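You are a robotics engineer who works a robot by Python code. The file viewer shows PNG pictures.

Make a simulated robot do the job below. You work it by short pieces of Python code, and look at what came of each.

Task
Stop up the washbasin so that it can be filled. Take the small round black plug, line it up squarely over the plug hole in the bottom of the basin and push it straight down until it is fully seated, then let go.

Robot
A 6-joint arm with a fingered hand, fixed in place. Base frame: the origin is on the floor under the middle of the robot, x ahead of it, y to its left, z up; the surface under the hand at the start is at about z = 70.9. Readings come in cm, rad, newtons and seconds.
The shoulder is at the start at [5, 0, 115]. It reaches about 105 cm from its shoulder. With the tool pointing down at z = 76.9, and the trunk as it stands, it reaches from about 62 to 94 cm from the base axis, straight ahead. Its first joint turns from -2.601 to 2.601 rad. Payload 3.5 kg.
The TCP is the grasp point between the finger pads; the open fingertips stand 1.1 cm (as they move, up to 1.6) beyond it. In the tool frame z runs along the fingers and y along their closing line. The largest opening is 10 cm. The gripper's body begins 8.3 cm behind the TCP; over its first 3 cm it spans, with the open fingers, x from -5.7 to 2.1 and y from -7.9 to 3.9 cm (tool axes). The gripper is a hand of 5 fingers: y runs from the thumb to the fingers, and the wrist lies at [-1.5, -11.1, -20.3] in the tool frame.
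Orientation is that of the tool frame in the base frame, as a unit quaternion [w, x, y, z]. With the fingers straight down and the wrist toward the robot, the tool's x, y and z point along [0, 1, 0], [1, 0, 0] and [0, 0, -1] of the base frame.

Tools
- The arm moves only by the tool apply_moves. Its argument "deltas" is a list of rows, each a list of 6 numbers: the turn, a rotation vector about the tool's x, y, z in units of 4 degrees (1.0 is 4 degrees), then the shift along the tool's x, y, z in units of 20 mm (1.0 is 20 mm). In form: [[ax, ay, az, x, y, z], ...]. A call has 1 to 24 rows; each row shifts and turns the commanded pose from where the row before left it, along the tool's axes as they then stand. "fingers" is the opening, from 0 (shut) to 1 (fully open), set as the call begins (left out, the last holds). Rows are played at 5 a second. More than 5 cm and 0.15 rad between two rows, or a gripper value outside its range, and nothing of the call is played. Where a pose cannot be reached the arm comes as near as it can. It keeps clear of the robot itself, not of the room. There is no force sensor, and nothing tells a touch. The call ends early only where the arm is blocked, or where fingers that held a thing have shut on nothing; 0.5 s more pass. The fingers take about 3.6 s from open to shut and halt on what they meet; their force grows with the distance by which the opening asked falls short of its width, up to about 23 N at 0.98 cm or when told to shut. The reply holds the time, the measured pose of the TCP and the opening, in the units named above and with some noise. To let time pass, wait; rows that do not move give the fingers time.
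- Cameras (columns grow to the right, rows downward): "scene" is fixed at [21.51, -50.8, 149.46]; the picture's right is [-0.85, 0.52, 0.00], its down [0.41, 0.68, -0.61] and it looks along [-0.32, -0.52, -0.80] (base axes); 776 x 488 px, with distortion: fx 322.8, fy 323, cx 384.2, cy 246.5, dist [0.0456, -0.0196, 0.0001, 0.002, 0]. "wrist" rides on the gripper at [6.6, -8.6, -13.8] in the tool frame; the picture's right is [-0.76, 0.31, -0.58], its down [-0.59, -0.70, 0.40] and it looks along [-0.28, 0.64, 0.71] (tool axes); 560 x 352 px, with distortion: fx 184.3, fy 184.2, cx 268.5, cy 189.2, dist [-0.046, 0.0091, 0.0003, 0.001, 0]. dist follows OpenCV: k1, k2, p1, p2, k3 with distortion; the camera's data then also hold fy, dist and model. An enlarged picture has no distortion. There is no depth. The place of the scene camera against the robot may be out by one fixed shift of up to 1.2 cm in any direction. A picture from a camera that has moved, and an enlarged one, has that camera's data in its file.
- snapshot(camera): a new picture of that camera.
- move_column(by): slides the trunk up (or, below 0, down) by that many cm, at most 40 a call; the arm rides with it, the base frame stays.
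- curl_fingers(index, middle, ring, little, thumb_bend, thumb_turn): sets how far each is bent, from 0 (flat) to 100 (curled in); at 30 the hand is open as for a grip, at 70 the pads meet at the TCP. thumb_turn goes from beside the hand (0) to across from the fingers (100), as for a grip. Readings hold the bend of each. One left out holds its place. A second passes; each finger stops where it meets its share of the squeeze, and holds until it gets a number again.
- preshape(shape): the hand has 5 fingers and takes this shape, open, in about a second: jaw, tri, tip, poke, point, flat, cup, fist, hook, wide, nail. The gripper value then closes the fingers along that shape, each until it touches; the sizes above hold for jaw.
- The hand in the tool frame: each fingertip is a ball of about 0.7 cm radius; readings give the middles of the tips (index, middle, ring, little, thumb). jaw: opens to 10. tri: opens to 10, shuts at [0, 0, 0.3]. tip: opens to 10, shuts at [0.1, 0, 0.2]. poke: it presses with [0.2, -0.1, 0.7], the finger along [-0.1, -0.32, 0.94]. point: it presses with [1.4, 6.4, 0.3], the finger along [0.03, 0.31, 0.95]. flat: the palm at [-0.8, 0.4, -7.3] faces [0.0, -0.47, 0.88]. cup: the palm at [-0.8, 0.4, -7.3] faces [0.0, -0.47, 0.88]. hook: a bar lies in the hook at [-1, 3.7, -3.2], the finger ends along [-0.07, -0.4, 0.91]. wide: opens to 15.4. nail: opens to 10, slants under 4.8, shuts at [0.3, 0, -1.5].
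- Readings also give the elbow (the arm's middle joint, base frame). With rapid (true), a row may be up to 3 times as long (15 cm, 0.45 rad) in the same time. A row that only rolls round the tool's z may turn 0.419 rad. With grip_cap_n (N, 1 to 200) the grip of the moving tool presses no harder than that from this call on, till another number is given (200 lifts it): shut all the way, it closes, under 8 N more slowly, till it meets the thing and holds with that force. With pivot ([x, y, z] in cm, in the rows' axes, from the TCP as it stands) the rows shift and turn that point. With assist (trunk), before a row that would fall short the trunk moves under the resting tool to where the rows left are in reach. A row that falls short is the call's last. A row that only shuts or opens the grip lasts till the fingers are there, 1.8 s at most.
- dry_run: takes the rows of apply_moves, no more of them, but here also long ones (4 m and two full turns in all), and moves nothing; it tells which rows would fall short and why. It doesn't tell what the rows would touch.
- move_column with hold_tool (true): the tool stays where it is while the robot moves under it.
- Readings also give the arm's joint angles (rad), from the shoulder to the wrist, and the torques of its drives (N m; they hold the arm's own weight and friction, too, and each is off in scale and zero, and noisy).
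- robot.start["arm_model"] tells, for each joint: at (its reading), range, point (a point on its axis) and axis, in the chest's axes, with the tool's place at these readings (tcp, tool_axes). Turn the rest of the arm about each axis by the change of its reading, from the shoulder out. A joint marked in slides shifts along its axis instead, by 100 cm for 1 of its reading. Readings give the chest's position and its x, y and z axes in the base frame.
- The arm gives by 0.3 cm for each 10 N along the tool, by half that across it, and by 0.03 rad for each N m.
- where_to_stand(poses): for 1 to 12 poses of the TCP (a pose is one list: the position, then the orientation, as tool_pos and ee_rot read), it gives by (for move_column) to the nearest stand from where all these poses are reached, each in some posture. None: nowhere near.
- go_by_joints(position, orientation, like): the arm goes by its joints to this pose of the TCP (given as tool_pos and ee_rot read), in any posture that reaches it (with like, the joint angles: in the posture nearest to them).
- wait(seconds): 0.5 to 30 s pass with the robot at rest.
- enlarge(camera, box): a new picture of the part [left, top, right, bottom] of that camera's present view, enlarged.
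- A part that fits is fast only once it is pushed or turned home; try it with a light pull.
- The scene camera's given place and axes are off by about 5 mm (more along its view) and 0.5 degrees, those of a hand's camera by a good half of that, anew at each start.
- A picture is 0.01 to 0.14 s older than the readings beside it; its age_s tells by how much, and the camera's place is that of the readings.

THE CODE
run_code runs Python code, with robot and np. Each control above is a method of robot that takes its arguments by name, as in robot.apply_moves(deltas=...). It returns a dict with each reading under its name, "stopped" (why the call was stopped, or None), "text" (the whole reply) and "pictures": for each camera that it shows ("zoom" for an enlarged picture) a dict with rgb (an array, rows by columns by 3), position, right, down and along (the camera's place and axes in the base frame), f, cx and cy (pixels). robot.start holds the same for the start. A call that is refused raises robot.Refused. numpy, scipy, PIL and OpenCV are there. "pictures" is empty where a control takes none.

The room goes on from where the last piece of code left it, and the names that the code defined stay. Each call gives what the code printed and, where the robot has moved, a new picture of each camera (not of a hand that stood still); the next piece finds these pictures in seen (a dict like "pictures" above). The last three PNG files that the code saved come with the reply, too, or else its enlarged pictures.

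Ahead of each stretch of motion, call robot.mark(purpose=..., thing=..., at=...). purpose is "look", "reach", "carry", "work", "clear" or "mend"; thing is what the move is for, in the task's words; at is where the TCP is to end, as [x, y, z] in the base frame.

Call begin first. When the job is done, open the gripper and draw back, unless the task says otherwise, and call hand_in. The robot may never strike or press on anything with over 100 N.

Request:
begin()

```text
The code runs in /workdir/runs/start0.
t: 0.0
tool_pos: [22.44, -57.71, 100.42]
ee_rot: [0.0, 0.707, 0.707, 0.0]
opening: 9.98
shape: jaw
bend: [30.0, 30.0, 30.0, 30.0, 30.0, 98.0]
fingertips: [[0.57, 5.54, -0.04], [-1.06, 5.66, 0.46], [-2.78, 5.8, 0.02], [-4.25, 5.31, -2.08], [0.01, -5.78, 0.27]]
joint angles: [1.464, 1.667, 0.0, 0.119, 0.642, -1.585, -1.428]
joint torques: [-0.42, 14.92, 0.5, 1.93, 0.97, 0.13, -0.02]
elbow: [10.41, -49.46, 120.14]
trunk travel left (down, up): [-64.5, 6.5]
chest position: [-0.06, -0.07, 114.92]
chest axes: [[1.0, 0.0, 0.0004], [0.0, 1.0, 0.0008], [-0.0004, -0.0008, 1.0]]
at 0 s; pictures: scene, wrist
```

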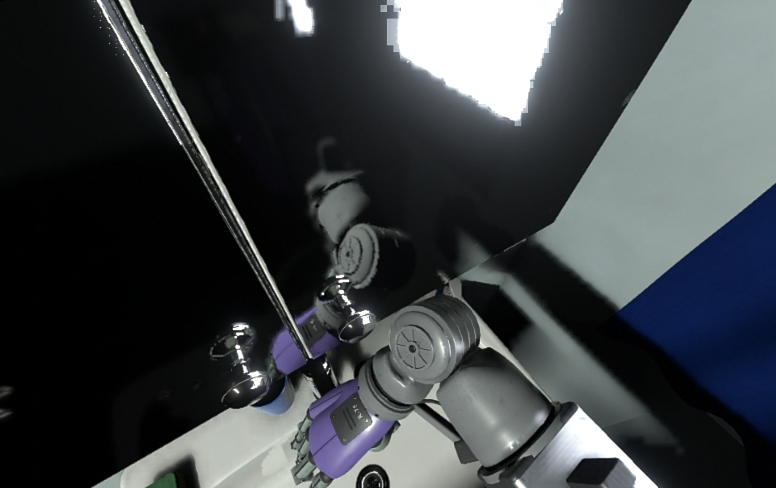

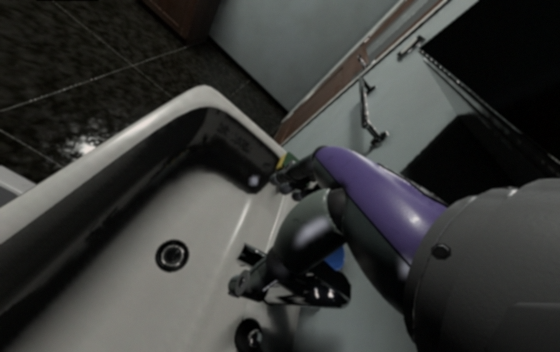

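```python
from PIL import Image
import cv2
print(robot.start.keys())
for k,v in robot.start['pictures'].items():
    print(k,{a:b for a,b in v.items() if a!='rgb'})
print(robot.start['arm_model'])
S=robot.start['pictures']
Image.fromarray(S['scene']['rgb']).resize((1552,976),Image.LANCZOS).save('s.png')
Image.fromarray(S['wrist']['rgb']).resize((1680,1056),Image.LANCZOS).save('w.png')
```

```text
dict_keys(['stopped', 'text', 't', 'tool_pos', 'ee_rot', 'opening', 'shape', 'bend', 'fingertips', 'joint angles', 'joint torques', 'elbow', 'trunk travel left (down, up)', 'chest position', 'chest axes', 'pictures', 'arm_model'])
scene {'position': array([ 21.51, -50.8 , 149.46]), 'right': array([-0.8539,  0.5205,  0.    ]), 'down': array([ 0.4139,  0.679 , -0.6063]), 'along': array([-0.3156, -0.5177, -0.7952]), 'f': 322.8, 'cx': 384.2, 'cy': 246.5, 'fy': 323.0, 'dist': array([ 0.0456, -0.0196,  0.0001,  0.002 ,  0.    ]), 'model': 'radial', 'age_s': 0.029}
wrist {'position': array([ 13.74, -51.21, 114.01]), 'right': array([ 0.3062, -0.7576,  0.5765]), 'down': array([-0.7019, -0.5888, -0.401 ]), 'along': array([ 0.6432, -0.2818, -0.712 ]), 'f': 184.3, 'cx': 268.5, 'cy': 189.2, 'fy': 184.2, 'dist': array([-0.046 ,  0.0091,  0.0003,  0.001 ,  0.    ]), 'model': 'radial', 'age_s': 0.043}
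{'at': [1.46451, 1.66731, 0.0, 0.11833, 0.64158, -1.58424, -1.42803], 'range': [[-2.56563, 2.56563], [0.66323, 2.40855], [0.0, 0.0], [0.0, 0.33161], [-2.86234, 2.86234], [-2.00713, 2.00713], [-3.00197, 3.00197]], 'point': [[5.04, 0.08, -12.97], [5.04, 0.09, 0.03], [8.85, -35.54, 3.52], [10.31, -49.22, 4.86], [10.31, -49.22, 4.86], [11.37, -59.12, 5.83], [15.28, -59.12, 0.64]], 'axis': [[-0.0004, -0.0008, -1.0], [-0.9944, -0.1061, 0.0005], [0.0, 0.0, 0.0], [0.1056, -0.9897, 0.097], [0.1056, -0.9897, 0.097], [-0.7907, -0.1428, -0.5953], [0.6015, -0.0006, -0.7988]], 'slides': [False, False, False, True, False, False, False], 'tcp': [22.48, -57.64, -14.46], 'tool_axes': [[-0.0001, 1.0, -0.0008], [1.0, 0.0001, -0.0003], [-0.0003, -0.0008, -1.0]]}
at 0 s; pictures: s.png, w.png
```

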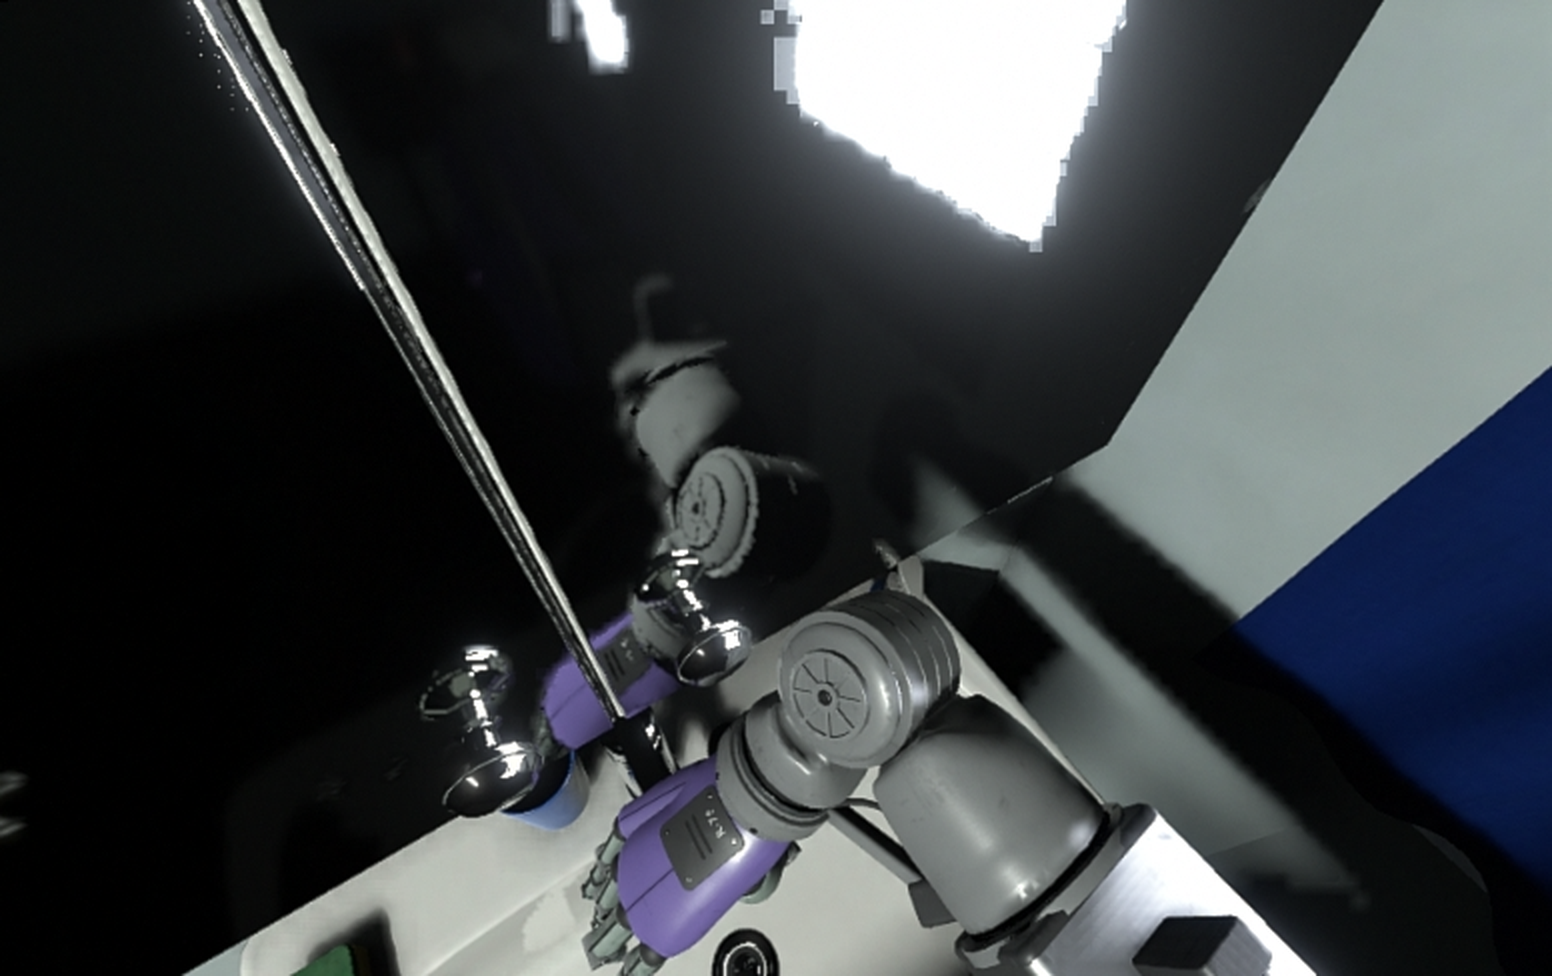

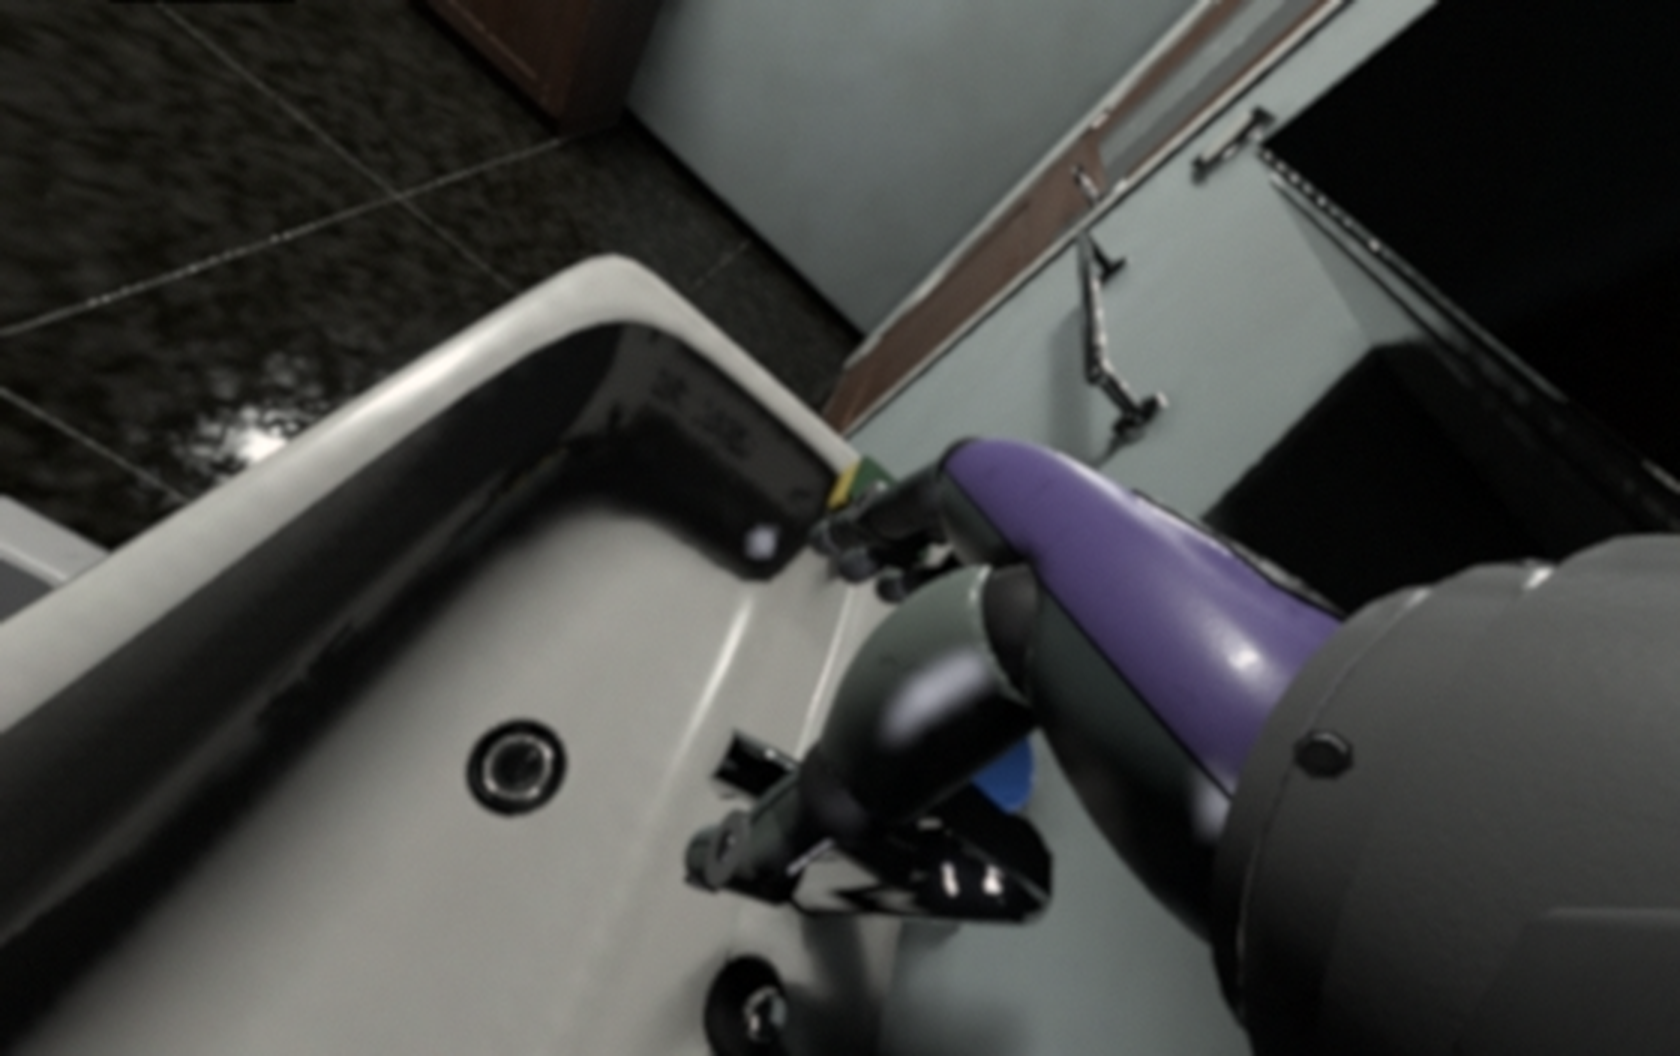

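```python
Z={}
def zoom(cam,box,name):
    r=robot.enlarge(camera=cam,box=box)
    p=r['pictures']['zoom']; Z[name]=p
    print(name,p['rgb'].shape,{a:b for a,b in p.items() if a!='rgb'})
    Image.fromarray(p['rgb']).save(name+'.png')
    return p
zoom('wrist',[215,282,300,352],'w0_plug')
zoom('wrist',[140,225,205,290],'w0_drain')
zoom('scene',[335,428,415,488],'s0_drain')
```

```text
w0_plug (350, 560, 3) {'position': array([ 13.74, -51.21, 114.01]), 'right': array([ 0.3062, -0.7576,  0.5765]), 'down': array([-0.7019, -0.5888, -0.401 ]), 'along': array([ 0.6432, -0.2818, -0.712 ]), 'f': 862.4, 'cx': 334.1, 'cy': -439.7, 'age_s': 0.043}
w0_drain (350, 560, 3) {'position': array([ 13.74, -51.21, 114.01]), 'right': array([ 0.3062, -0.7576,  0.5765]), 'down': array([-0.7019, -0.5888, -0.401 ]), 'along': array([ 0.6432, -0.2818, -0.712 ]), 'f': 945.7, 'cx': 785.6, 'cy': -185.2, 'age_s': 0.043}
s0_drain (487, 776, 3) {'position': array([ 21.51, -50.8 , 149.46]), 'right': array([-0.8539,  0.5205,  0.    ]), 'down': array([ 0.4139,  0.679 , -0.6063]), 'along': array([-0.3156, -0.5177, -0.7952]), 'f': 2722.1, 'cx': 466.5, 'cy': -1509.7, 'age_s': 0.029}
at 0 s; pictures: w0_plug.png, w0_drain.png, s0_drain.png
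```

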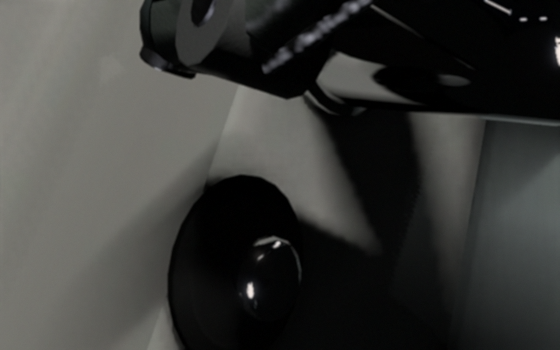

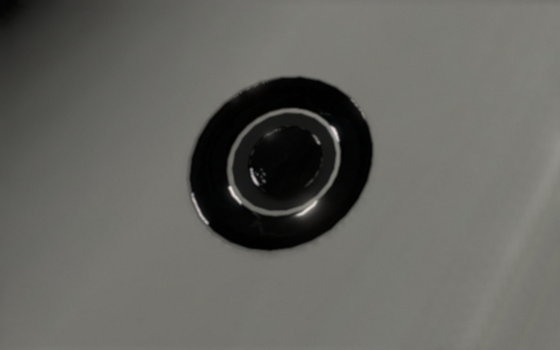

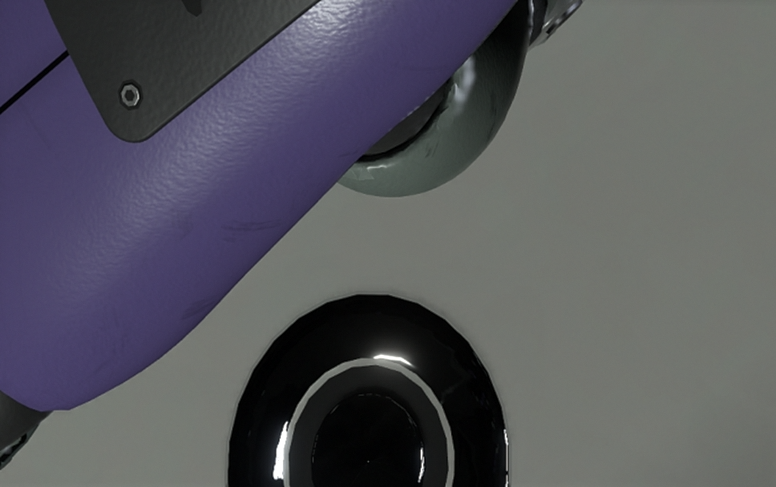

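```python
from scipy.spatial.transform import Rotation as Rot
np.set_printoptions(precision=3,suppress=True)
def ray(p,u,v):
    if 'dist' in p:
        K=np.array([[p['f'],0,p['cx']],[0,p.get('fy',p['f']),p['cy']],[0,0,1]])
        x,y=cv2.undistortPoints(np.array([[[u,v]]],float),K,np.array(p['dist']))[0,0]
    else:
        x,y=(u-p['cx'])/p['f'],(v-p['cy'])/p['f']
    d=x*p['right']+y*p['down']+p['along']
    return np.array(p['position'],float),d/np.linalg.norm(d)
def onz(p,u,v,z):
    o,d=ray(p,u,v); return o+d*(z-o[2])/d[2]
def tri(*rays):
    A=np.zeros((3,3));b=np.zeros(3)
    for o,d in rays:
        M=np.eye(3)-np.outer(d,d);A+=M;b+=M@o
    X=np.linalg.solve(A,b)
    return X,[np.linalg.norm(np.cross(X-o,d)) for o,d in rays]
def proj(p,X):
    X=np.atleast_2d(X)-p['position']
    c=np.stack([X@p['right'],X@p['down'],X@p['along']],1)
    if 'dist' in p:
        K=np.array([[p['f'],0,p['cx']],[0,p.get('fy',p['f']),p['cy']],[0,0,1]])
        return cv2.projectPoints(c,np.zeros(3),np.zeros(3),K,np.array(p['dist']))[0][:,0]
    return np.stack([c[:,0]/c[:,2]*p['f']+p['cx'],c[:,1]/c[:,2]*p['f']+p['cy']],1)
print(tri(ray(Z['w0_drain'],284,162),ray(Z['s0_drain'],368,455)))
for z in (80,82,84,86,88): print(z,onz(Z['w0_plug'],236,275,z),onz(Z['w0_plug'],270,278,z))
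def bright(p,name,g=0.5):
    Image.fromarray((255*(p['rgb']/255.)**g).astype(np.uint8)).save(name+'.png')
p=zoom('scene',[280,320,440,440],'s0_tap');bright(p,'s0_tap',0.6)
p=zoom('wrist',[190,220,380,352],'w0_tap');bright(p,'w0_tap',0.6)
bright(Z['w0_plug'],'w0_plug',0.45)
```

```text
(array([ 22.284, -54.315,  70.051]), [np.float64(0.5375773003949682), np.float64(0.5375773003949721)])
80 [ 14.558 -72.157  80.   ] [ 14.874 -73.564  80.   ]
82 [ 14.509 -70.925  82.   ] [ 14.808 -72.25   82.   ]
84 [ 14.461 -69.693  84.   ] [ 14.741 -70.935  84.   ]
86 [ 14.413 -68.461  86.   ] [ 14.674 -69.62   86.   ]
88 [ 14.365 -67.229  88.   ] [ 14.608 -68.306  88.   ]
s0_tap (487, 776, 3) {'position': array([ 21.51, -50.8 , 149.46]), 'right': array([-0.854,  0.52 ,  0.   ]), 'down': array([ 0.414,  0.679, -0.606]), 'along': array([-0.316, -0.518, -0.795]), 'f': 1336.0, 'cx': 487.7, 'cy': -302.5, 'age_s': 0.029}
w0_tap (350, 560, 3) {'position': array([ 13.74, -51.21, 114.01]), 'right': array([ 0.306, -0.758,  0.577]), 'down': array([-0.702, -0.589, -0.401]), 'along': array([ 0.643, -0.282, -0.712]), 'f': 464.1, 'cx': 236.8, 'cy': -77.8, 'age_s': 0.043}
at 0 s; pictures: s0_tap.png, w0_tap.png, w0_plug.png
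```

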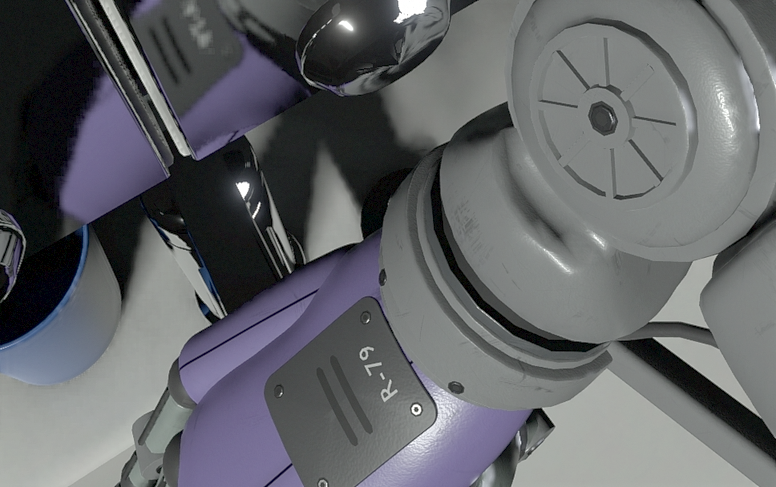

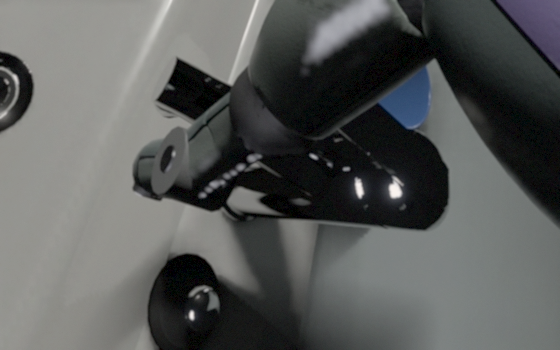

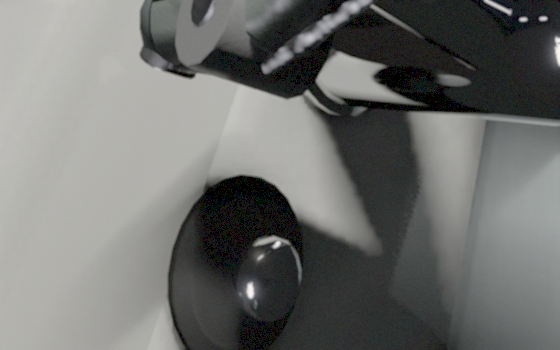

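```python
def virt(p,target,f,size=(800,600),up=np.array([0,0,1.])):
    o=np.array(p['position']);a=np.array(target,float)-o;a/=np.linalg.norm(a)
    r=np.cross(a,up);r/=np.linalg.norm(r);d=np.cross(a,r)
    W,H=size
    uu,vv=np.meshgrid(np.arange(W),np.arange(H))
    D=((uu-W/2)/f)[...,None]*r+((vv-H/2)/f)[...,None]*d+a
    uv=proj(p,o+D.reshape(-1,3)).reshape(H,W,2).astype(np.float32)
    uv[(D@p['along'])<0.1]=-10
    img=cv2.remap(p['rgb'],uv[...,0],uv[...,1],cv2.INTER_CUBIC)
    return dict(rgb=img,position=o,right=r,down=d,along=a,f=f,cx=W/2,cy=H/2)
p=zoom('scene',[340,350,390,390],'s0_plug');bright(p,'s0_plug',0.5)
v=virt(Z['w0_plug'],[14.5,-70.5,84],2200);Z['v0']=v;bright(v,'v0',0.45)
v=virt(S['wrist'],[22,-70,88],450,(1000,800));Z['v1']=v;bright(v,'v1',0.7)
```

```text
s0_plug (487, 776, 3) {'position': array([ 21.51, -50.8 , 149.46]), 'right': array([-0.854,  0.52 ,  0.   ]), 'down': array([ 0.414,  0.679, -0.606]), 'along': array([-0.316, -0.518, -0.795]), 'f': 3999.8, 'cx': 625.7, 'cy': -1275.3, 'age_s': 0.029}
at 0 s; pictures: s0_plug.png, v0.png, v1.png
```

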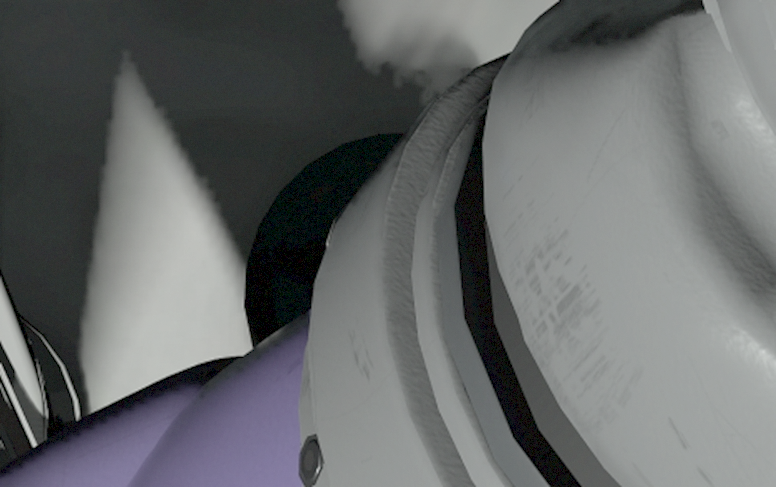

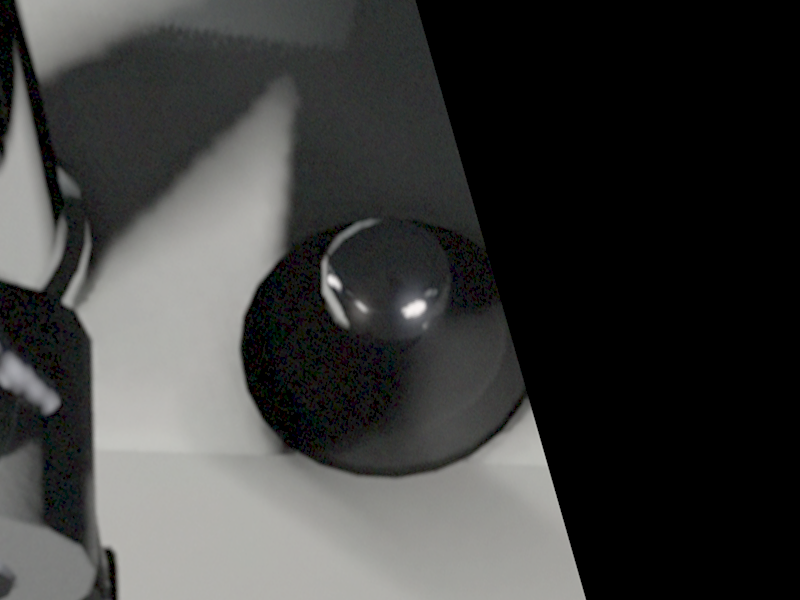

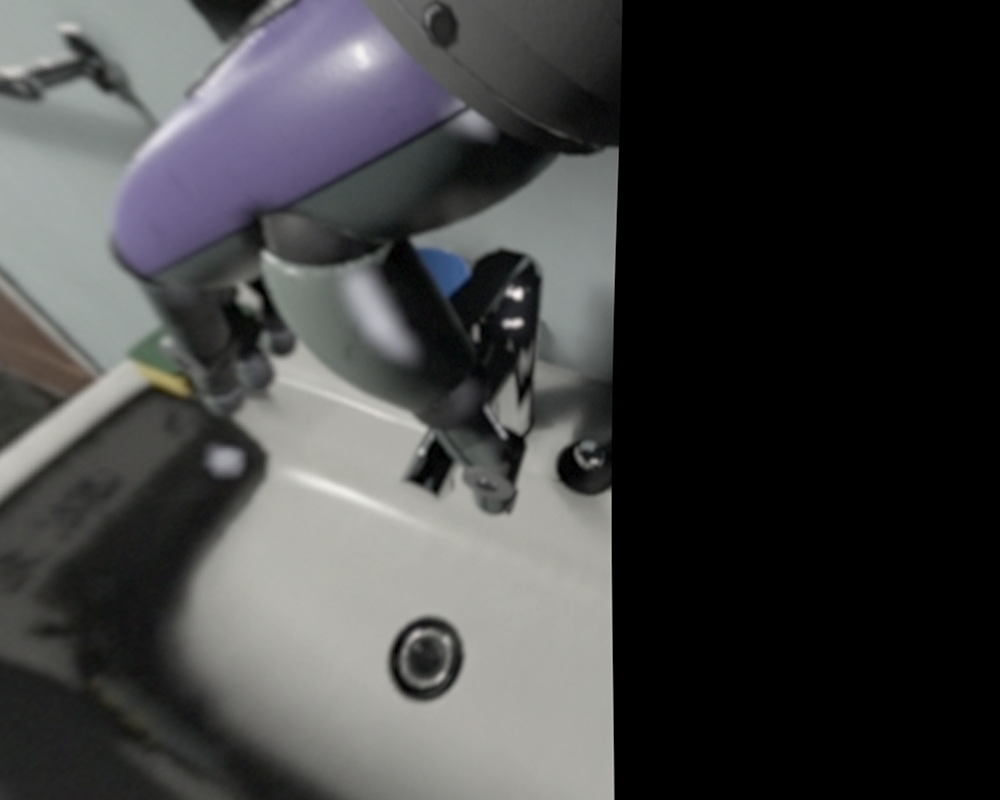

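```python
print('shadow tip',tri(ray(Z['v0'],288,75),ray(Z['s0_plug'],125,53)))
print('plug',tri(ray(Z['v0'],388,345),ray(Z['s0_plug'],395,290)))
from scipy.optimize import least_squares
def circ(P):
    P=np.array(P)[:,:2];A=np.c_[2*P,np.ones(len(P))];s=np.linalg.lstsq(A,(P**2).sum(1),rcond=None)[0]
    r=np.sqrt(s[2]+s[0]**2+s[1]**2);return np.array([s[0],s[1],r,np.std(np.linalg.norm(P-s[:2],axis=1))])
sp=[(245,290),(400,133),(290,180),(252,345),(253,245),(340,145)]
wp=[(241,347),(253,295),(280,260),(320,233),(440,226),(480,247),(523,402),(490,440),(435,469),(385,475),(330,467),(285,442),(255,405)]
for z in (82,83,84,85,86,87):
    print(z,circ([onz(Z['s0_plug'],*q,z) for q in sp]),circ([onz(Z['v0'],*q,z) for q in wp]))
p=zoom('wrist',[380,0,560,200],'w0_cab');bright(p,'w0_cab',0.5)
p=zoom('scene',[190,240,400,430],'s0_cab');bright(p,'s0_cab',0.6)
p=zoom('scene',[400,180,640,400],'s0_cab2');bright(p,'s0_cab2',0.6)
```

```text
shadow tip (array([ 16.708, -73.899,  85.319]), [np.float64(0.23241064611950008), np.float64(0.23241064611950413)])
plug (array([ 14.846, -68.218,  86.098]), [np.float64(0.27679147387562425), np.float64(0.2767914738756313)])
82 [ 14.637 -69.281   2.477   0.011] [ 14.712 -70.909   2.559   0.021]
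83 [ 14.739 -69.007   2.44    0.011] [ 14.681 -70.294   2.479   0.02 ]
84 [ 14.841 -68.733   2.403   0.011] [ 14.651 -69.678   2.399   0.019]
85 [ 14.943 -68.459   2.366   0.01 ] [ 14.621 -69.063   2.319   0.019]
86 [ 15.045 -68.185   2.33    0.01 ] [ 14.59  -68.447   2.239   0.018]
87 [ 15.147 -67.911   2.293   0.01 ] [ 14.56  -67.832   2.159   0.017]
w0_cab (350, 560, 3) {'position': array([ 13.74, -51.21, 114.01]), 'right': array([ 0.306, -0.758,  0.577]), 'down': array([-0.702, -0.589, -0.401]), 'along': array([ 0.643, -0.282, -0.712]), 'f': 304.2, 'cx': 28.0, 'cy': 331.3, 'age_s': 0.043}
s0_cab (487, 776, 3) {'position': array([ 21.51, -50.8 , 149.46]), 'right': array([-0.854,  0.52 ,  0.   ]), 'down': array([ 0.414,  0.679, -0.606]), 'along': array([-0.316, -0.518, -0.795]), 'f': 839.0, 'cx': 617.2, 'cy': 16.8, 'age_s': 0.029}
s0_cab2 (487, 776, 3) {'position': array([ 21.51, -50.8 , 149.46]), 'right': array([-0.854,  0.52 ,  0.   ]), 'down': array([ 0.414,  0.679, -0.606]), 'along': array([-0.316, -0.518, -0.795]), 'f': 720.8, 'cx': 92.0, 'cy': 148.0, 'age_s': 0.029}
at 0 s; pictures: w0_cab.png, s0_cab.png, s0_cab2.png
```

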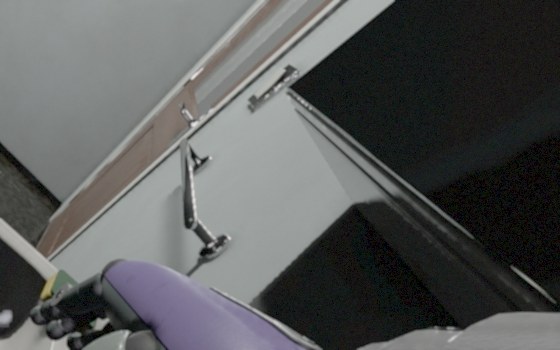

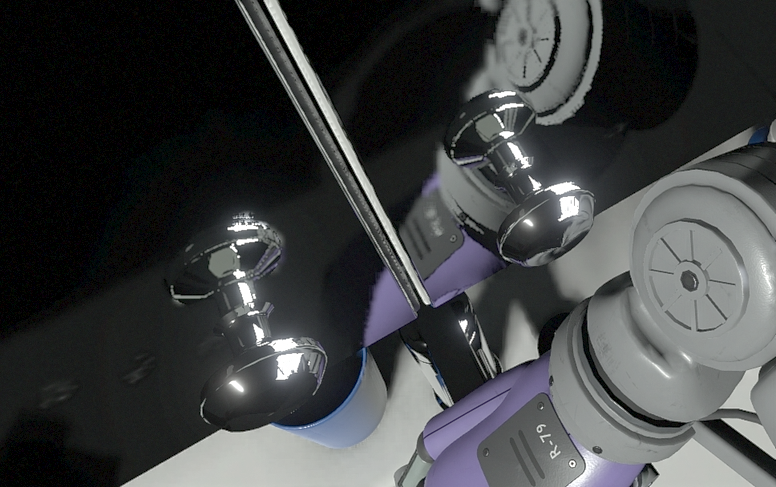

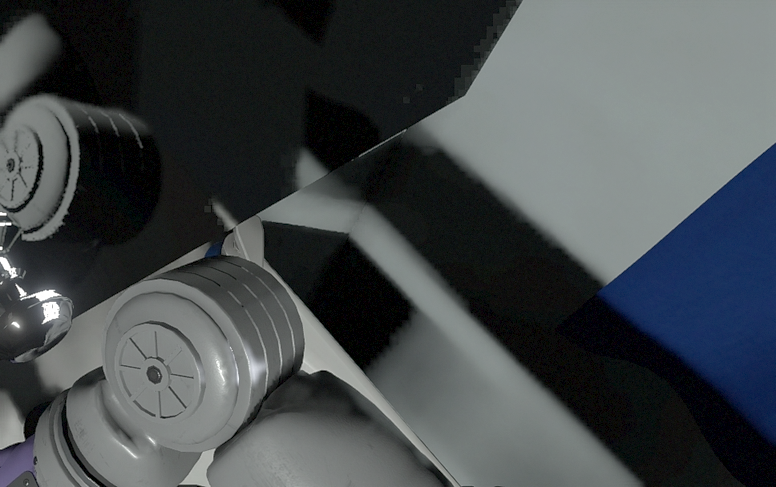

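```python
def plane(p,a,b):
    o,d1=ray(p,*a);_,d2=ray(p,*b);n=np.cross(d1,d2);n/=np.linalg.norm(n);return n,n@o
o,d1=ray(Z['s0_cab'],120,487);_,d2=ray(Z['s0_cab2'],466,96);n1=np.cross(d1,d2);n1/=np.linalg.norm(n1);c1=n1@o
n2,c2=plane(Z['w0_cab'],(288,88),(556,303))
print(n1,n2,np.cross(n1,n2))
for x in (0,20,40,50): print(np.linalg.solve(np.array([n1,n2,[1,0,0]]),[c1,c2,x]))
def ony(p,u,v,y):
    o,d=ray(p,u,v); return o+d*(y-o[1])/d[1]
for y in (-62,-63,-64,-65,-66,-67):
    print(y,'mid',ony(Z['s0_cab'],424,312,y),'corner',ony(Z['s0_cab2'],466,96,y),'wcorner',ony(Z['w0_cab'],288,88,y),'knobbase',ony(Z['s0_cab'],243,322,y),ony(Z['s0_cab'],513,172,y))
print('wrist joint',onz(Z['s0_cab'],690,280,124),proj(Z['s0_cab'],[11.35,-59.15,120.75]))
print('wall/ledge',[onz(Z['w0_plug'],*q,85) for q in [(486,122),(452,345),(237,90),(207,180),(160,320),(305,97),(330,115),(362,110)]])
print('tap base',[onz(Z['s0_plug'],*q,85) for q in [(80,410),(65,365),(22,317)]],[onz(Z['s0_tap'],*q,85) for q in [(195,295),(210,322)]])
```

```text
[-0.001  0.931 -0.366] [ 0.004 -0.204 -0.979] [-0.986 -0.003 -0.004]
[  0.    -63.765 116.565]
[ 20.    -63.708 116.636]
[ 40.    -63.65  116.707]
[ 50.    -63.622 116.743]
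-62 mid [ 22.259 -62.    121.126] corner [ -8.264 -62.    121.085] wcorner [ 48.254 -62.    116.398] knobbase [ 26.317 -62.    126.836] [ 18.249 -62.    127.21 ]
-63 mid [ 22.326 -63.    118.596] corner [-10.923 -63.    118.552] wcorner [ 51.453 -63.    116.619] knobbase [ 26.746 -63.    124.816] [ 17.958 -63.    125.224]
-64 mid [ 22.393 -64.    116.066] corner [-13.581 -64.    116.018] wcorner [ 54.652 -64.    116.841] knobbase [ 27.175 -64.    122.796] [ 17.667 -64.    123.237]
-65 mid [ 22.46  -65.    113.536] corner [-16.239 -65.    113.485] wcorner [ 57.851 -65.    117.062] knobbase [ 27.604 -65.    120.776] [ 17.376 -65.    121.25 ]
-66 mid [ 22.527 -66.    111.007] corner [-18.898 -66.    110.951] wcorner [ 61.049 -66.    117.283] knobbase [ 28.033 -66.    118.756] [ 17.084 -66.    119.264]
-67 mid [ 22.593 -67.    108.477] corner [-21.556 -67.    108.418] wcorner [ 64.248 -67.    117.505] knobbase [ 28.463 -67.    116.736] [ 16.793 -67.    117.277]
wrist joint [ 14.796 -57.506 124.   ] [[736.847 224.951]]
wall/ledge [array([ 21.727, -77.794,  85.   ]), array([ 15.089, -77.984,  85.   ]), array([ 18.775, -67.035,  85.   ]), array([ 16.245, -67.07 ,  85.   ]), array([ 12.833, -67.108,  85.   ]), array([ 19.538, -69.623,  85.   ]), array([ 19.415, -70.803,  85.   ]), array([ 20.029, -72.047,  85.   ])]
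tap base [array([ 19.994, -69.366,  85.   ]), array([ 19.895, -70.08 ,  85.   ]), array([ 20.145, -71.07 ,  85.   ])] [array([ 24.931, -70.631,  85.   ]), array([ 24.819, -69.237,  85.   ])]
at 0 s; pictures: none, as the robot has not moved
```

```python
def onx(p,u,v,x):
    o,d=ray(p,u,v); return o+d*(x-o[0])/d[0]
p=zoom('wrist',[228,235,360,317],'w0_tap2');bright(p,'w0_tap2',0.45)
for z in (88,90,92,94,96): print(z,onz(Z['w0_tap'],177,60,z),onz(Z['w0_tap'],157,100,z))
for q in [(447,170),(445,210),(430,229),(420,135),(380,104)]:
    print(q,[onx(Z['w0_tap'],*q,x) for x in (20,21.2,22.4,23.6)])
print('rim',[onz(S['wrist'],u/3,v/3,85) for u,v in [(0,625),(300,435),(590,260),(640,265),(850,450),(0,730),(300,510),(600,325),(840,470)]])
dw=[(191,175),(205,130),(240,93),(295,76),(345,93),(372,150),(355,200),(320,233),(270,249),(220,235)]
ds=[(229,470),(240,385),(290,318),(370,293),(450,320),(495,385),(508,460)]
for z in (69.5,70,70.5,71,71.5): print(z,circ([onz(Z['w0_drain'],*q,z) for q in dw]),circ([onz(Z['s0_drain'],*q,z) for q in ds]))
v=virt(p,[22,-68,95],1000,(900,900));Z['v2']=v;bright(v,'v2',0.45)
```

```text
w0_tap2 (350, 560, 3) {'position': array([ 13.74, -51.21, 114.01]), 'right': array([ 0.306, -0.758,  0.577]), 'down': array([-0.702, -0.589, -0.401]), 'along': array([ 0.643, -0.282, -0.712]), 'f': 753.5, 'cx': 172.7, 'cy': -188.0, 'age_s': 0.043}
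88 [ 25.098 -61.524  88.   ] [ 22.412 -61.377  88.   ]
90 [ 24.224 -60.731  90.   ] [ 21.745 -60.595  90.   ]
92 [ 23.351 -59.938  92.   ] [ 21.078 -59.813  92.   ]
94 [ 22.478 -59.145  94.   ] [ 20.411 -59.032  94.   ]
96 [ 21.604 -58.352  96.   ] [ 19.745 -58.25   96.   ]
(447, 170) [array([ 20.   , -65.653, 103.785]), array([ 21.2  , -68.422, 101.824]), array([ 22.4  , -71.191,  99.864]), array([ 23.6  , -73.959,  97.904])]
(445, 210) [array([ 20.   , -69.1  , 101.282]), array([ 21.2  , -72.529,  98.843]), array([ 22.4  , -75.959,  96.403]), array([ 23.6  , -79.388,  93.963])]
(430, 229) [array([ 20.   , -71.346,  98.964]), array([ 21.2  , -75.206,  96.079]), array([ 22.4  , -79.066,  93.195]), array([ 23.6  , -82.925,  90.311])]
(420, 135) [array([ 20.   , -63.254, 104.55 ]), array([ 21.2  , -65.563, 102.737]), array([ 22.4  , -67.871, 100.923]), array([ 23.6 , -70.18,  99.11])]
(380, 104) [array([ 20.   , -61.305, 104.659]), array([ 21.2  , -63.24 , 102.867]), array([ 22.4  , -65.175, 101.074]), array([ 23.6  , -67.111,  99.282])]
rim [array([ 15.324, -36.618,  85.   ]), array([ 26.92 , -36.558,  85.   ]), array([ 51.149, -36.773,  85.   ]), array([ 54.844, -39.075,  85.   ]), array([ 54.637, -62.078,  85.   ]), array([ 12.872, -39.295,  85.   ]), array([ 23.963, -39.244,  85.   ]), array([ 46.211, -40.888,  85.   ]), array([ 51.45 , -61.996,  85.   ])]
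69.5 [ 22.385 -54.886   3.28    0.033] [ 22.458 -53.783   3.346   0.045]
70 [ 22.287 -54.845   3.243   0.033] [ 22.452 -53.764   3.325   0.045]
70.5 [ 22.19  -54.804   3.206   0.033] [ 22.446 -53.746   3.304   0.045]
71 [ 22.093 -54.762   3.169   0.032] [ 22.44  -53.727   3.283   0.045]
71.5 [ 21.996 -54.721   3.132   0.032] [ 22.434 -53.708   3.262   0.044]
at 0 s; pictures: w0_tap2.png, v2.png
```

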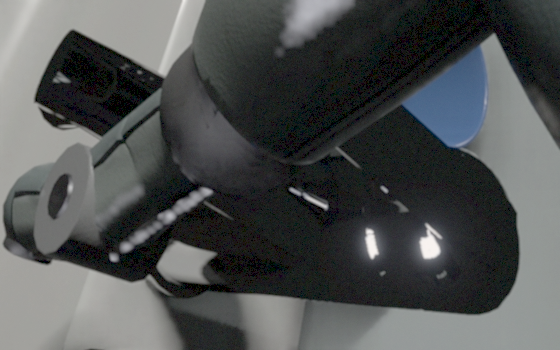

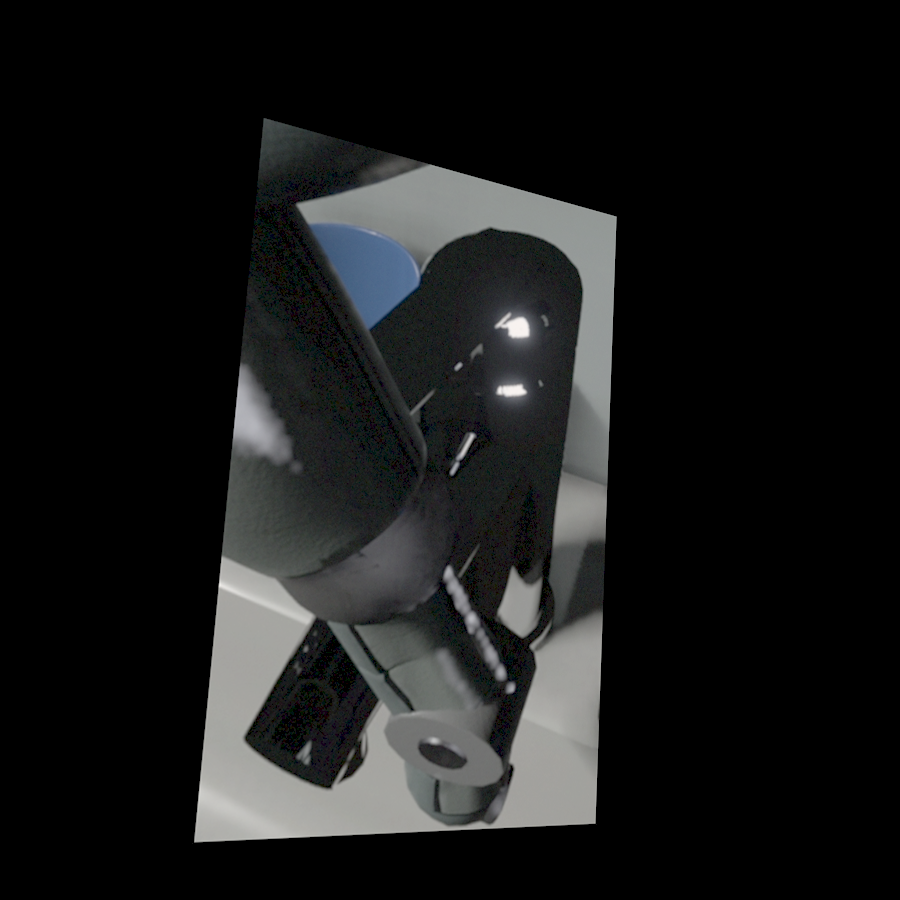

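```python
from scipy.interpolate import CubicSpline, PchipInterpolator
print([onx(Z['v2'],*q,21.2) for q in [(480,350),(412,415)]],[onx(Z['v2'],*q,23.6) for q in [(420,285),(371,329)]])
for y in (-62,-61,-60,-59,-58): print(y,proj(Z['v2'],[[21.2,y,99.7],[23.6,y,99.7]]).ravel())
def Ra(a):
    a=np.radians(a);return np.array([[np.cos(a),np.sin(a),0],[np.sin(a),-np.cos(a),0],[0,0,-1]]).T
def Rq(q): return Rot.from_quat([q[1],q[2],q[3],q[0]]).as_matrix()
def rows(p0,R0,poses):
    out=[]
    for p,R in poses:
        out.append(list(np.degrees(Rot.from_matrix(R0.T@R).as_rotvec())/4)+list(R0.T@(np.array(p)-p0)/2));p0=np.array(p);R0=R
    return [[float(x) for x in r] for r in out]
def seg(a,b,r,n=6): return [list(np.array(a)+(np.array(b)-np.array(a))*t)+[r] for t in np.linspace(0,1,n)]
def hand(op):
    h=op/2+0.7;H={}
    H['fing']=sum([seg([x,h,z],[x+dx,max(h,2.6)+0.3,-4],0.85)+seg([x+dx,max(h,2.6)+0.3,-4],[x+dx,3,-8.5],1.1) for x,z,dx in [(0.6,0.1,0.6),(-1.1,.4,0.3),(-2.8,0,0),(-4.3,-1.5,-0.4)]],[])
    H['thumb']=seg([0,-h,0.3],[0,-max(h,3.5),-4],1.0)+seg([0,-max(h,3.5),-4],[0,-4,-9],1.9)
    H['palm']=seg([-1.5,-0.5,-9.5],[-1.5,-5,-12.5],3.6)+seg([-1.5,-5,-12.5],[-1.5,-11.1,-20.3],3.7)
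    H['cam']=[[6.6,-8.6,-13.8,2.2]]
    return {k:np.array(v) for k,v in H.items()}
OB={'cab':([-13,-80,116.6],[58,-63.7,190]),'kn1':([16.2,-64,122],[19.2,-61,125]),'kn2':([25.6,-64,122],[28.6,-61,125]),
    'lever':([21.1,-71,98],[23.7,-59.5,100.2]),'spout':([21.1,-70,88.5],[23.7,-59.6,93.5]),'ledge':([-12,-80,60],[56,-66,85]),'wall':([-50,-90,0],[100,-77.5,200]),'rim':([-12,-40.5,60],[56,-36.4,85])}
def clear(p,R,op):
    res=[]
    for k,H in hand(op).items():
        P=p+H[:,:3]@R.T
        for n,(lo,hi) in OB.items():
            d=np.linalg.norm(np.maximum(np.maximum(np.array(lo)-P,P-np.array(hi)),0),axis=1)-H[:,3];res.append((round(float(d.min()),1),k,n))
        d=np.hypot(np.maximum(np.linalg.norm(P[:,:2]-[22.4,-70],axis=1)-2.4,0),np.maximum(P[:,2]-99.5,0))-H[:,3];res.append((round(float(d.min()),1),k,'tap'))
    return sorted(res)[:3]
def spline(W,n,ease=True):
    W=np.array(W,float);s=np.r_[0,np.cumsum(np.linalg.norm(np.diff(W*[1,1,1,0.15],axis=0),axis=1))];s/=s[-1]
    t=np.linspace(0,1,n+1)[1:]
    if ease: t=0.4*t+0.6*(3*t**2-2*t**3)
    return CubicSpline(s,W,bc_type='natural')(t)
cp=np.array(robot.start['tool_pos']);cR=Ra(90)
path=spline([[*cp,90],[19.5,-54.8,101.6,80],[14.8,-55.5,100.8,58],[13.5,-61.5,97,35],[14.6,-67.8,93,25]],16)
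for i,w in enumerate(path): print(w,clear(w[:3],Ra(w[3]),max(4.5,10-0.55*(i+1))))
print(robot.dry_run(deltas=rows(cp,cR,[(w[:3],Ra(w[3])) for w in path]))['text'])
```

```text
[array([ 21.2  , -67.987,  98.755]), array([ 21.2  , -64.564,  99.54 ])] [array([ 23.6  , -69.527,  98.86 ]), array([ 23.6  , -67.037,  99.223])]
-62 [349.962 491.011 246.229 451.82 ]
-61 [322.946 526.644 216.884 484.819]
-60 [294.045 564.763 185.573 520.028]
-59 [263.055 605.639 152.09  557.679]
-58 [229.74  649.58  116.203 598.035]
[ 21.96  -57.065 100.695  88.498] [(1.6, 'palm', 'cab'), (1.9, 'palm', 'kn1'), (2.8, 'fing', 'lever')]
[ 21.272 -56.215 101.053  86.293] [(1.8, 'fing', 'lever'), (2.8, 'palm', 'cab'), (2.8, 'palm', 'kn1')]
[ 20.346 -55.319 101.414  83.127] [(1.0, 'fing', 'lever'), (4.0, 'palm', 'cab'), (4.1, 'palm', 'kn1')]
[ 19.1   -54.649 101.642  78.449] [(1.0, 'fing', 'lever'), (5.2, 'palm', 'cab'), (5.5, 'palm', 'kn1')]
[ 17.523 -54.473 101.599  71.888] [(0.9, 'fing', 'lever'), (5.9, 'palm', 'cab'), (6.4, 'fing', 'cab')]
[ 15.863 -54.861 101.25   64.037] [(2.0, 'fing', 'lever'), (6.1, 'palm', 'cab'), (6.5, 'fing', 'cab')]
[ 14.502 -55.782 100.611  55.986] [(2.9, 'fing', 'lever'), (5.9, 'palm', 'cab'), (6.7, 'fing', 'cab')]
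[ 13.708 -57.131  99.738  48.709] [(3.4, 'fing', 'lever'), (5.7, 'palm', 'cab'), (6.7, 'fing', 'spout')]
[ 13.396 -58.759  98.713  42.484] [(3.9, 'fing', 'lever'), (5.5, 'palm', 'cab'), (6.4, 'fing', 'spout')]
[ 13.409 -60.496  97.628  37.422] [(3.9, 'fing', 'lever'), (5.0, 'palm', 'cab'), (5.9, 'fing', 'spout')]
[ 13.58  -62.176  96.576  33.541] [(3.6, 'fing', 'lever'), (4.5, 'palm', 'cab'), (4.9, 'fing', 'tap')]
[ 13.805 -63.704  95.61   30.684] [(3.5, 'fing', 'lever'), (3.7, 'fing', 'tap'), (4.0, 'palm', 'cab')]
[ 14.045 -65.057  94.751  28.576] [(2.8, 'fing', 'tap'), (3.3, 'fing', 'lever'), (3.5, 'palm', 'cab')]
[ 14.271 -66.209  94.016  26.999] [(2.3, 'fing', 'tap'), (3.1, 'palm', 'cab'), (3.2, 'fing', 'lever')]
[ 14.461 -67.135  93.425  25.823] [(2.0, 'fing', 'tap'), (2.8, 'palm', 'cab'), (3.1, 'fing', 'lever')]
[ 14.6 -67.8  93.   25. ] [(1.8, 'fing', 'tap'), (2.6, 'palm', 'cab'), (3.0, 'fing', 'lever')]
every row is in reach
fingertips at the last pose, as now bent (base frame): [[17.5, -72.5, 93.1], [16.0, -73.4, 92.7], [14.5, -74.2, 93.1], [13.0, -74.4, 95.2], [12.2, -62.5, 92.8]]
at 0 s; pictures: scene, wrist
```

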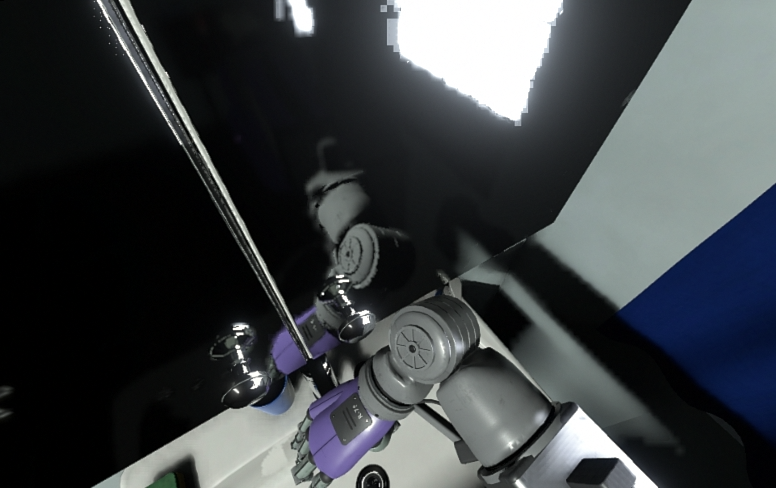

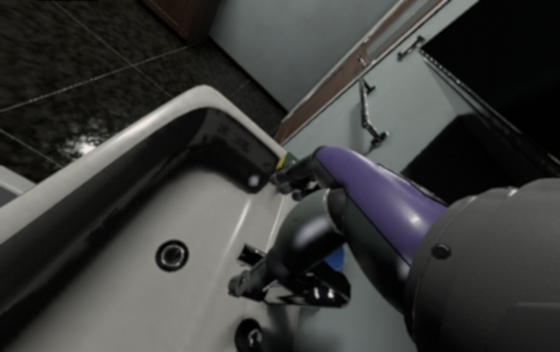

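```python
OB['lever']=([21.1,-71,98],[23.7,-59.5,100.8])
def go(path,**kw):
    global cp,cR,last
    poses=[(np.array(w[:3]),Ra(w[3])) for w in path]
    r=robot.apply_moves(deltas=rows(cp,cR,poses),**kw);cp,cR=poses[-1];last=r
    print(r['text']);print('cmd',cp,'stopped',r['stopped']);return r
full=spline([[*cp,90],[19.6,-54.4,102.6,81],[14.6,-55.2,101.6,58],[13.4,-61.5,97.3,35],[14.6,-68.0,93,25]],18)
for i,w in enumerate(full): print(i,w,clear(w[:3],Ra(w[3]),max(4.5,10-0.55*(i+1)))[:2])
robot.mark(purpose='reach',thing='small round black plug',at=[14.8,-68.7,88.3])
r1=go(full[:9],fingers=0.55)
```

```text
0 [ 22.078 -57.094 100.842  89.009] [(1.5, 'palm', 'cab'), (1.7, 'palm', 'kn1')]
1 [ 21.57  -56.286 101.392  87.569] [(2.1, 'fing', 'lever'), (2.3, 'palm', 'kn1')]
2 [ 20.885 -55.393 101.987  85.473] [(1.5, 'fing', 'lever'), (3.2, 'palm', 'kn1')]
3 [ 19.952 -54.591 102.492  82.291] [(1.5, 'fing', 'lever'), (4.3, 'palm', 'kn1')]
4 [ 18.673 -54.119 102.72   77.414] [(1.7, 'fing', 'lever'), (5.6, 'palm', 'cab')]
5 [ 17.115 -54.119 102.579  70.84 ] [(1.7, 'fing', 'lever'), (5.8, 'fing', 'cab')]
6 [ 15.533 -54.604 102.095  63.278] [(2.7, 'fing', 'lever'), (5.8, 'palm', 'cab')]
7 [ 14.264 -55.525 101.349  55.759] [(3.6, 'fing', 'lever'), (5.6, 'palm', 'cab')]
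8 [ 13.52  -56.792 100.434  49.09 ] [(3.9, 'fing', 'lever'), (5.4, 'palm', 'cab')]
9 [ 13.22  -58.295  99.411  43.407] [(4.3, 'fing', 'lever'), (5.3, 'palm', 'cab')]
10 [ 13.228 -59.908  98.343  38.72 ] [(4.0, 'fing', 'lever'), (5.1, 'palm', 'cab')]
11 [ 13.401 -61.508  97.295  34.983] [(3.8, 'fing', 'lever'), (4.6, 'palm', 'cab')]
12 [ 13.625 -62.998  96.315  32.092] [(3.6, 'fing', 'lever'), (4.1, 'palm', 'cab')]
13 [ 13.862 -64.348  95.423  29.867] [(3.3, 'fing', 'tap'), (3.5, 'fing', 'lever')]
14 [ 14.092 -65.543  94.632  28.14 ] [(2.6, 'fing', 'tap'), (3.3, 'fing', 'lever')]
15 [ 14.3   -66.565  93.953  26.791] [(2.2, 'fing', 'tap'), (2.9, 'palm', 'cab')]
16 [ 14.472 -67.392  93.404  25.751] [(1.9, 'fing', 'tap'), (2.7, 'palm', 'cab')]
17 [ 14.6 -68.   93.   25. ] [(1.9, 'fing', 'tap'), (2.4, 'palm', 'cab')]
t: 2.9
tool_pos: [13.41, -56.84, 100.42]
ee_rot: [0.002, 0.91, 0.415, -0.001]
opening: 5.43
shape: jaw
bend: [49.0, 48.0, 48.0, 48.0, 48.0, 100.0]
fingertips: [[0.57, 3.41, 0.39], [-1.15, 3.49, 0.45], [-2.74, 3.43, 0.06], [-4.37, 3.7, -1.23], [-0.01, -3.48, 0.34]]
joint angles: [1.587, 1.682, 0.0, 0.028, 0.504, -1.265, -0.925]
joint torques: [-0.65, 13.3, 0.39, 3.02, 0.68, 0.71, 0.03]
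elbow: [4.36, -40.57, 119.4]
joints allow a turn about the tool's z of: [0.175, -0.524]
trunk travel left (down, up): [-64.5, 6.5]
chest position: [-0.09, -0.05, 114.92]
chest axes: [[1.0, 0.0, 0.0006], [0.0, 1.0, 0.0006], [-0.0006, -0.0006, 1.0]]
cmd [ 13.52  -56.792 100.434] stopped None
at 3 s; pictures: scene, wrist
```

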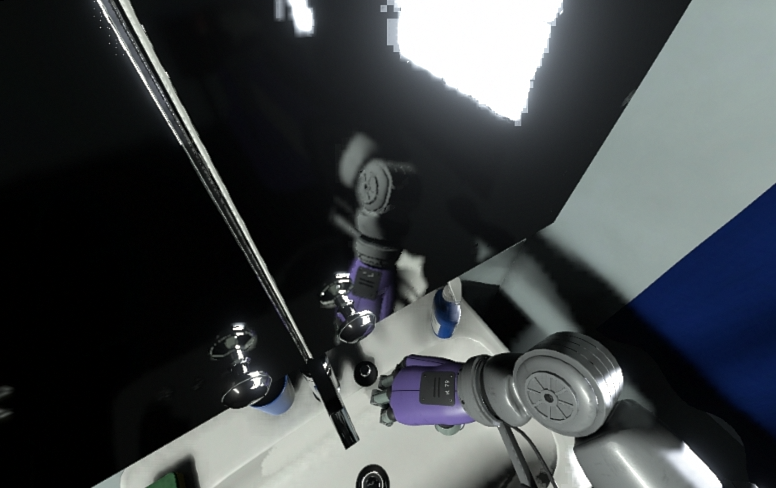

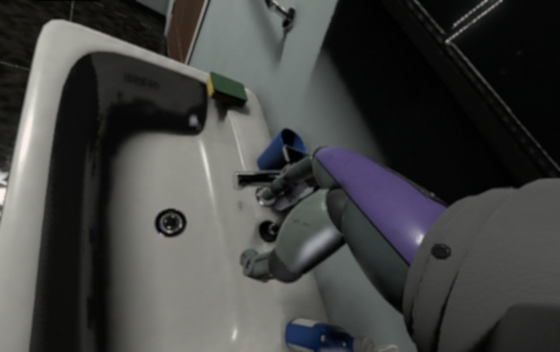

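```python
S1=dict(seen)
p=zoom('scene',[345,353,387,393],'s1_plug');bright(p,'s1_plug',0.45)
p=zoom('wrist',[248,212,292,250],'w1_plug')
v=virt(p,[14.8,-68.7,87],1800);Z['v1p']=v;bright(v,'v1p',0.45)
p=zoom('wrist',[145,200,197,246],'w1_drain');bright(p,'w1_drain',0.5)
import os;os.remove('w1_plug.png')
```

```text
s1_plug (487, 776, 3) {'position': array([ 21.51, -50.8 , 149.46]), 'right': array([-0.854,  0.52 ,  0.   ]), 'down': array([ 0.414,  0.679, -0.606]), 'along': array([-0.316, -0.518, -0.795]), 'f': 4008.0, 'cx': 613.6, 'cy': -1314.8, 'age_s': 0.055}
w1_plug (350, 560, 3) {'position': array([ 11.38, -46.14, 113.93]), 'right': array([-0.264, -0.769,  0.582]), 'down': array([-0.917,  0.013, -0.399]), 'along': array([ 0.3  , -0.639, -0.709]), 'f': 1681.4, 'cx': 266.1, 'cy': -208.1, 'age_s': 0.036}
w1_drain (350, 560, 3) {'position': array([ 11.38, -46.14, 113.93]), 'right': array([-0.264, -0.769,  0.582]), 'down': array([-0.917,  0.013, -0.399]), 'along': array([ 0.3  , -0.639, -0.709]), 'f': 1362.7, 'cx': 1014.7, 'cy': -80.7, 'age_s': 0.036}
at 3 s; pictures: s1_plug.png, v1p.png, w1_drain.png
```

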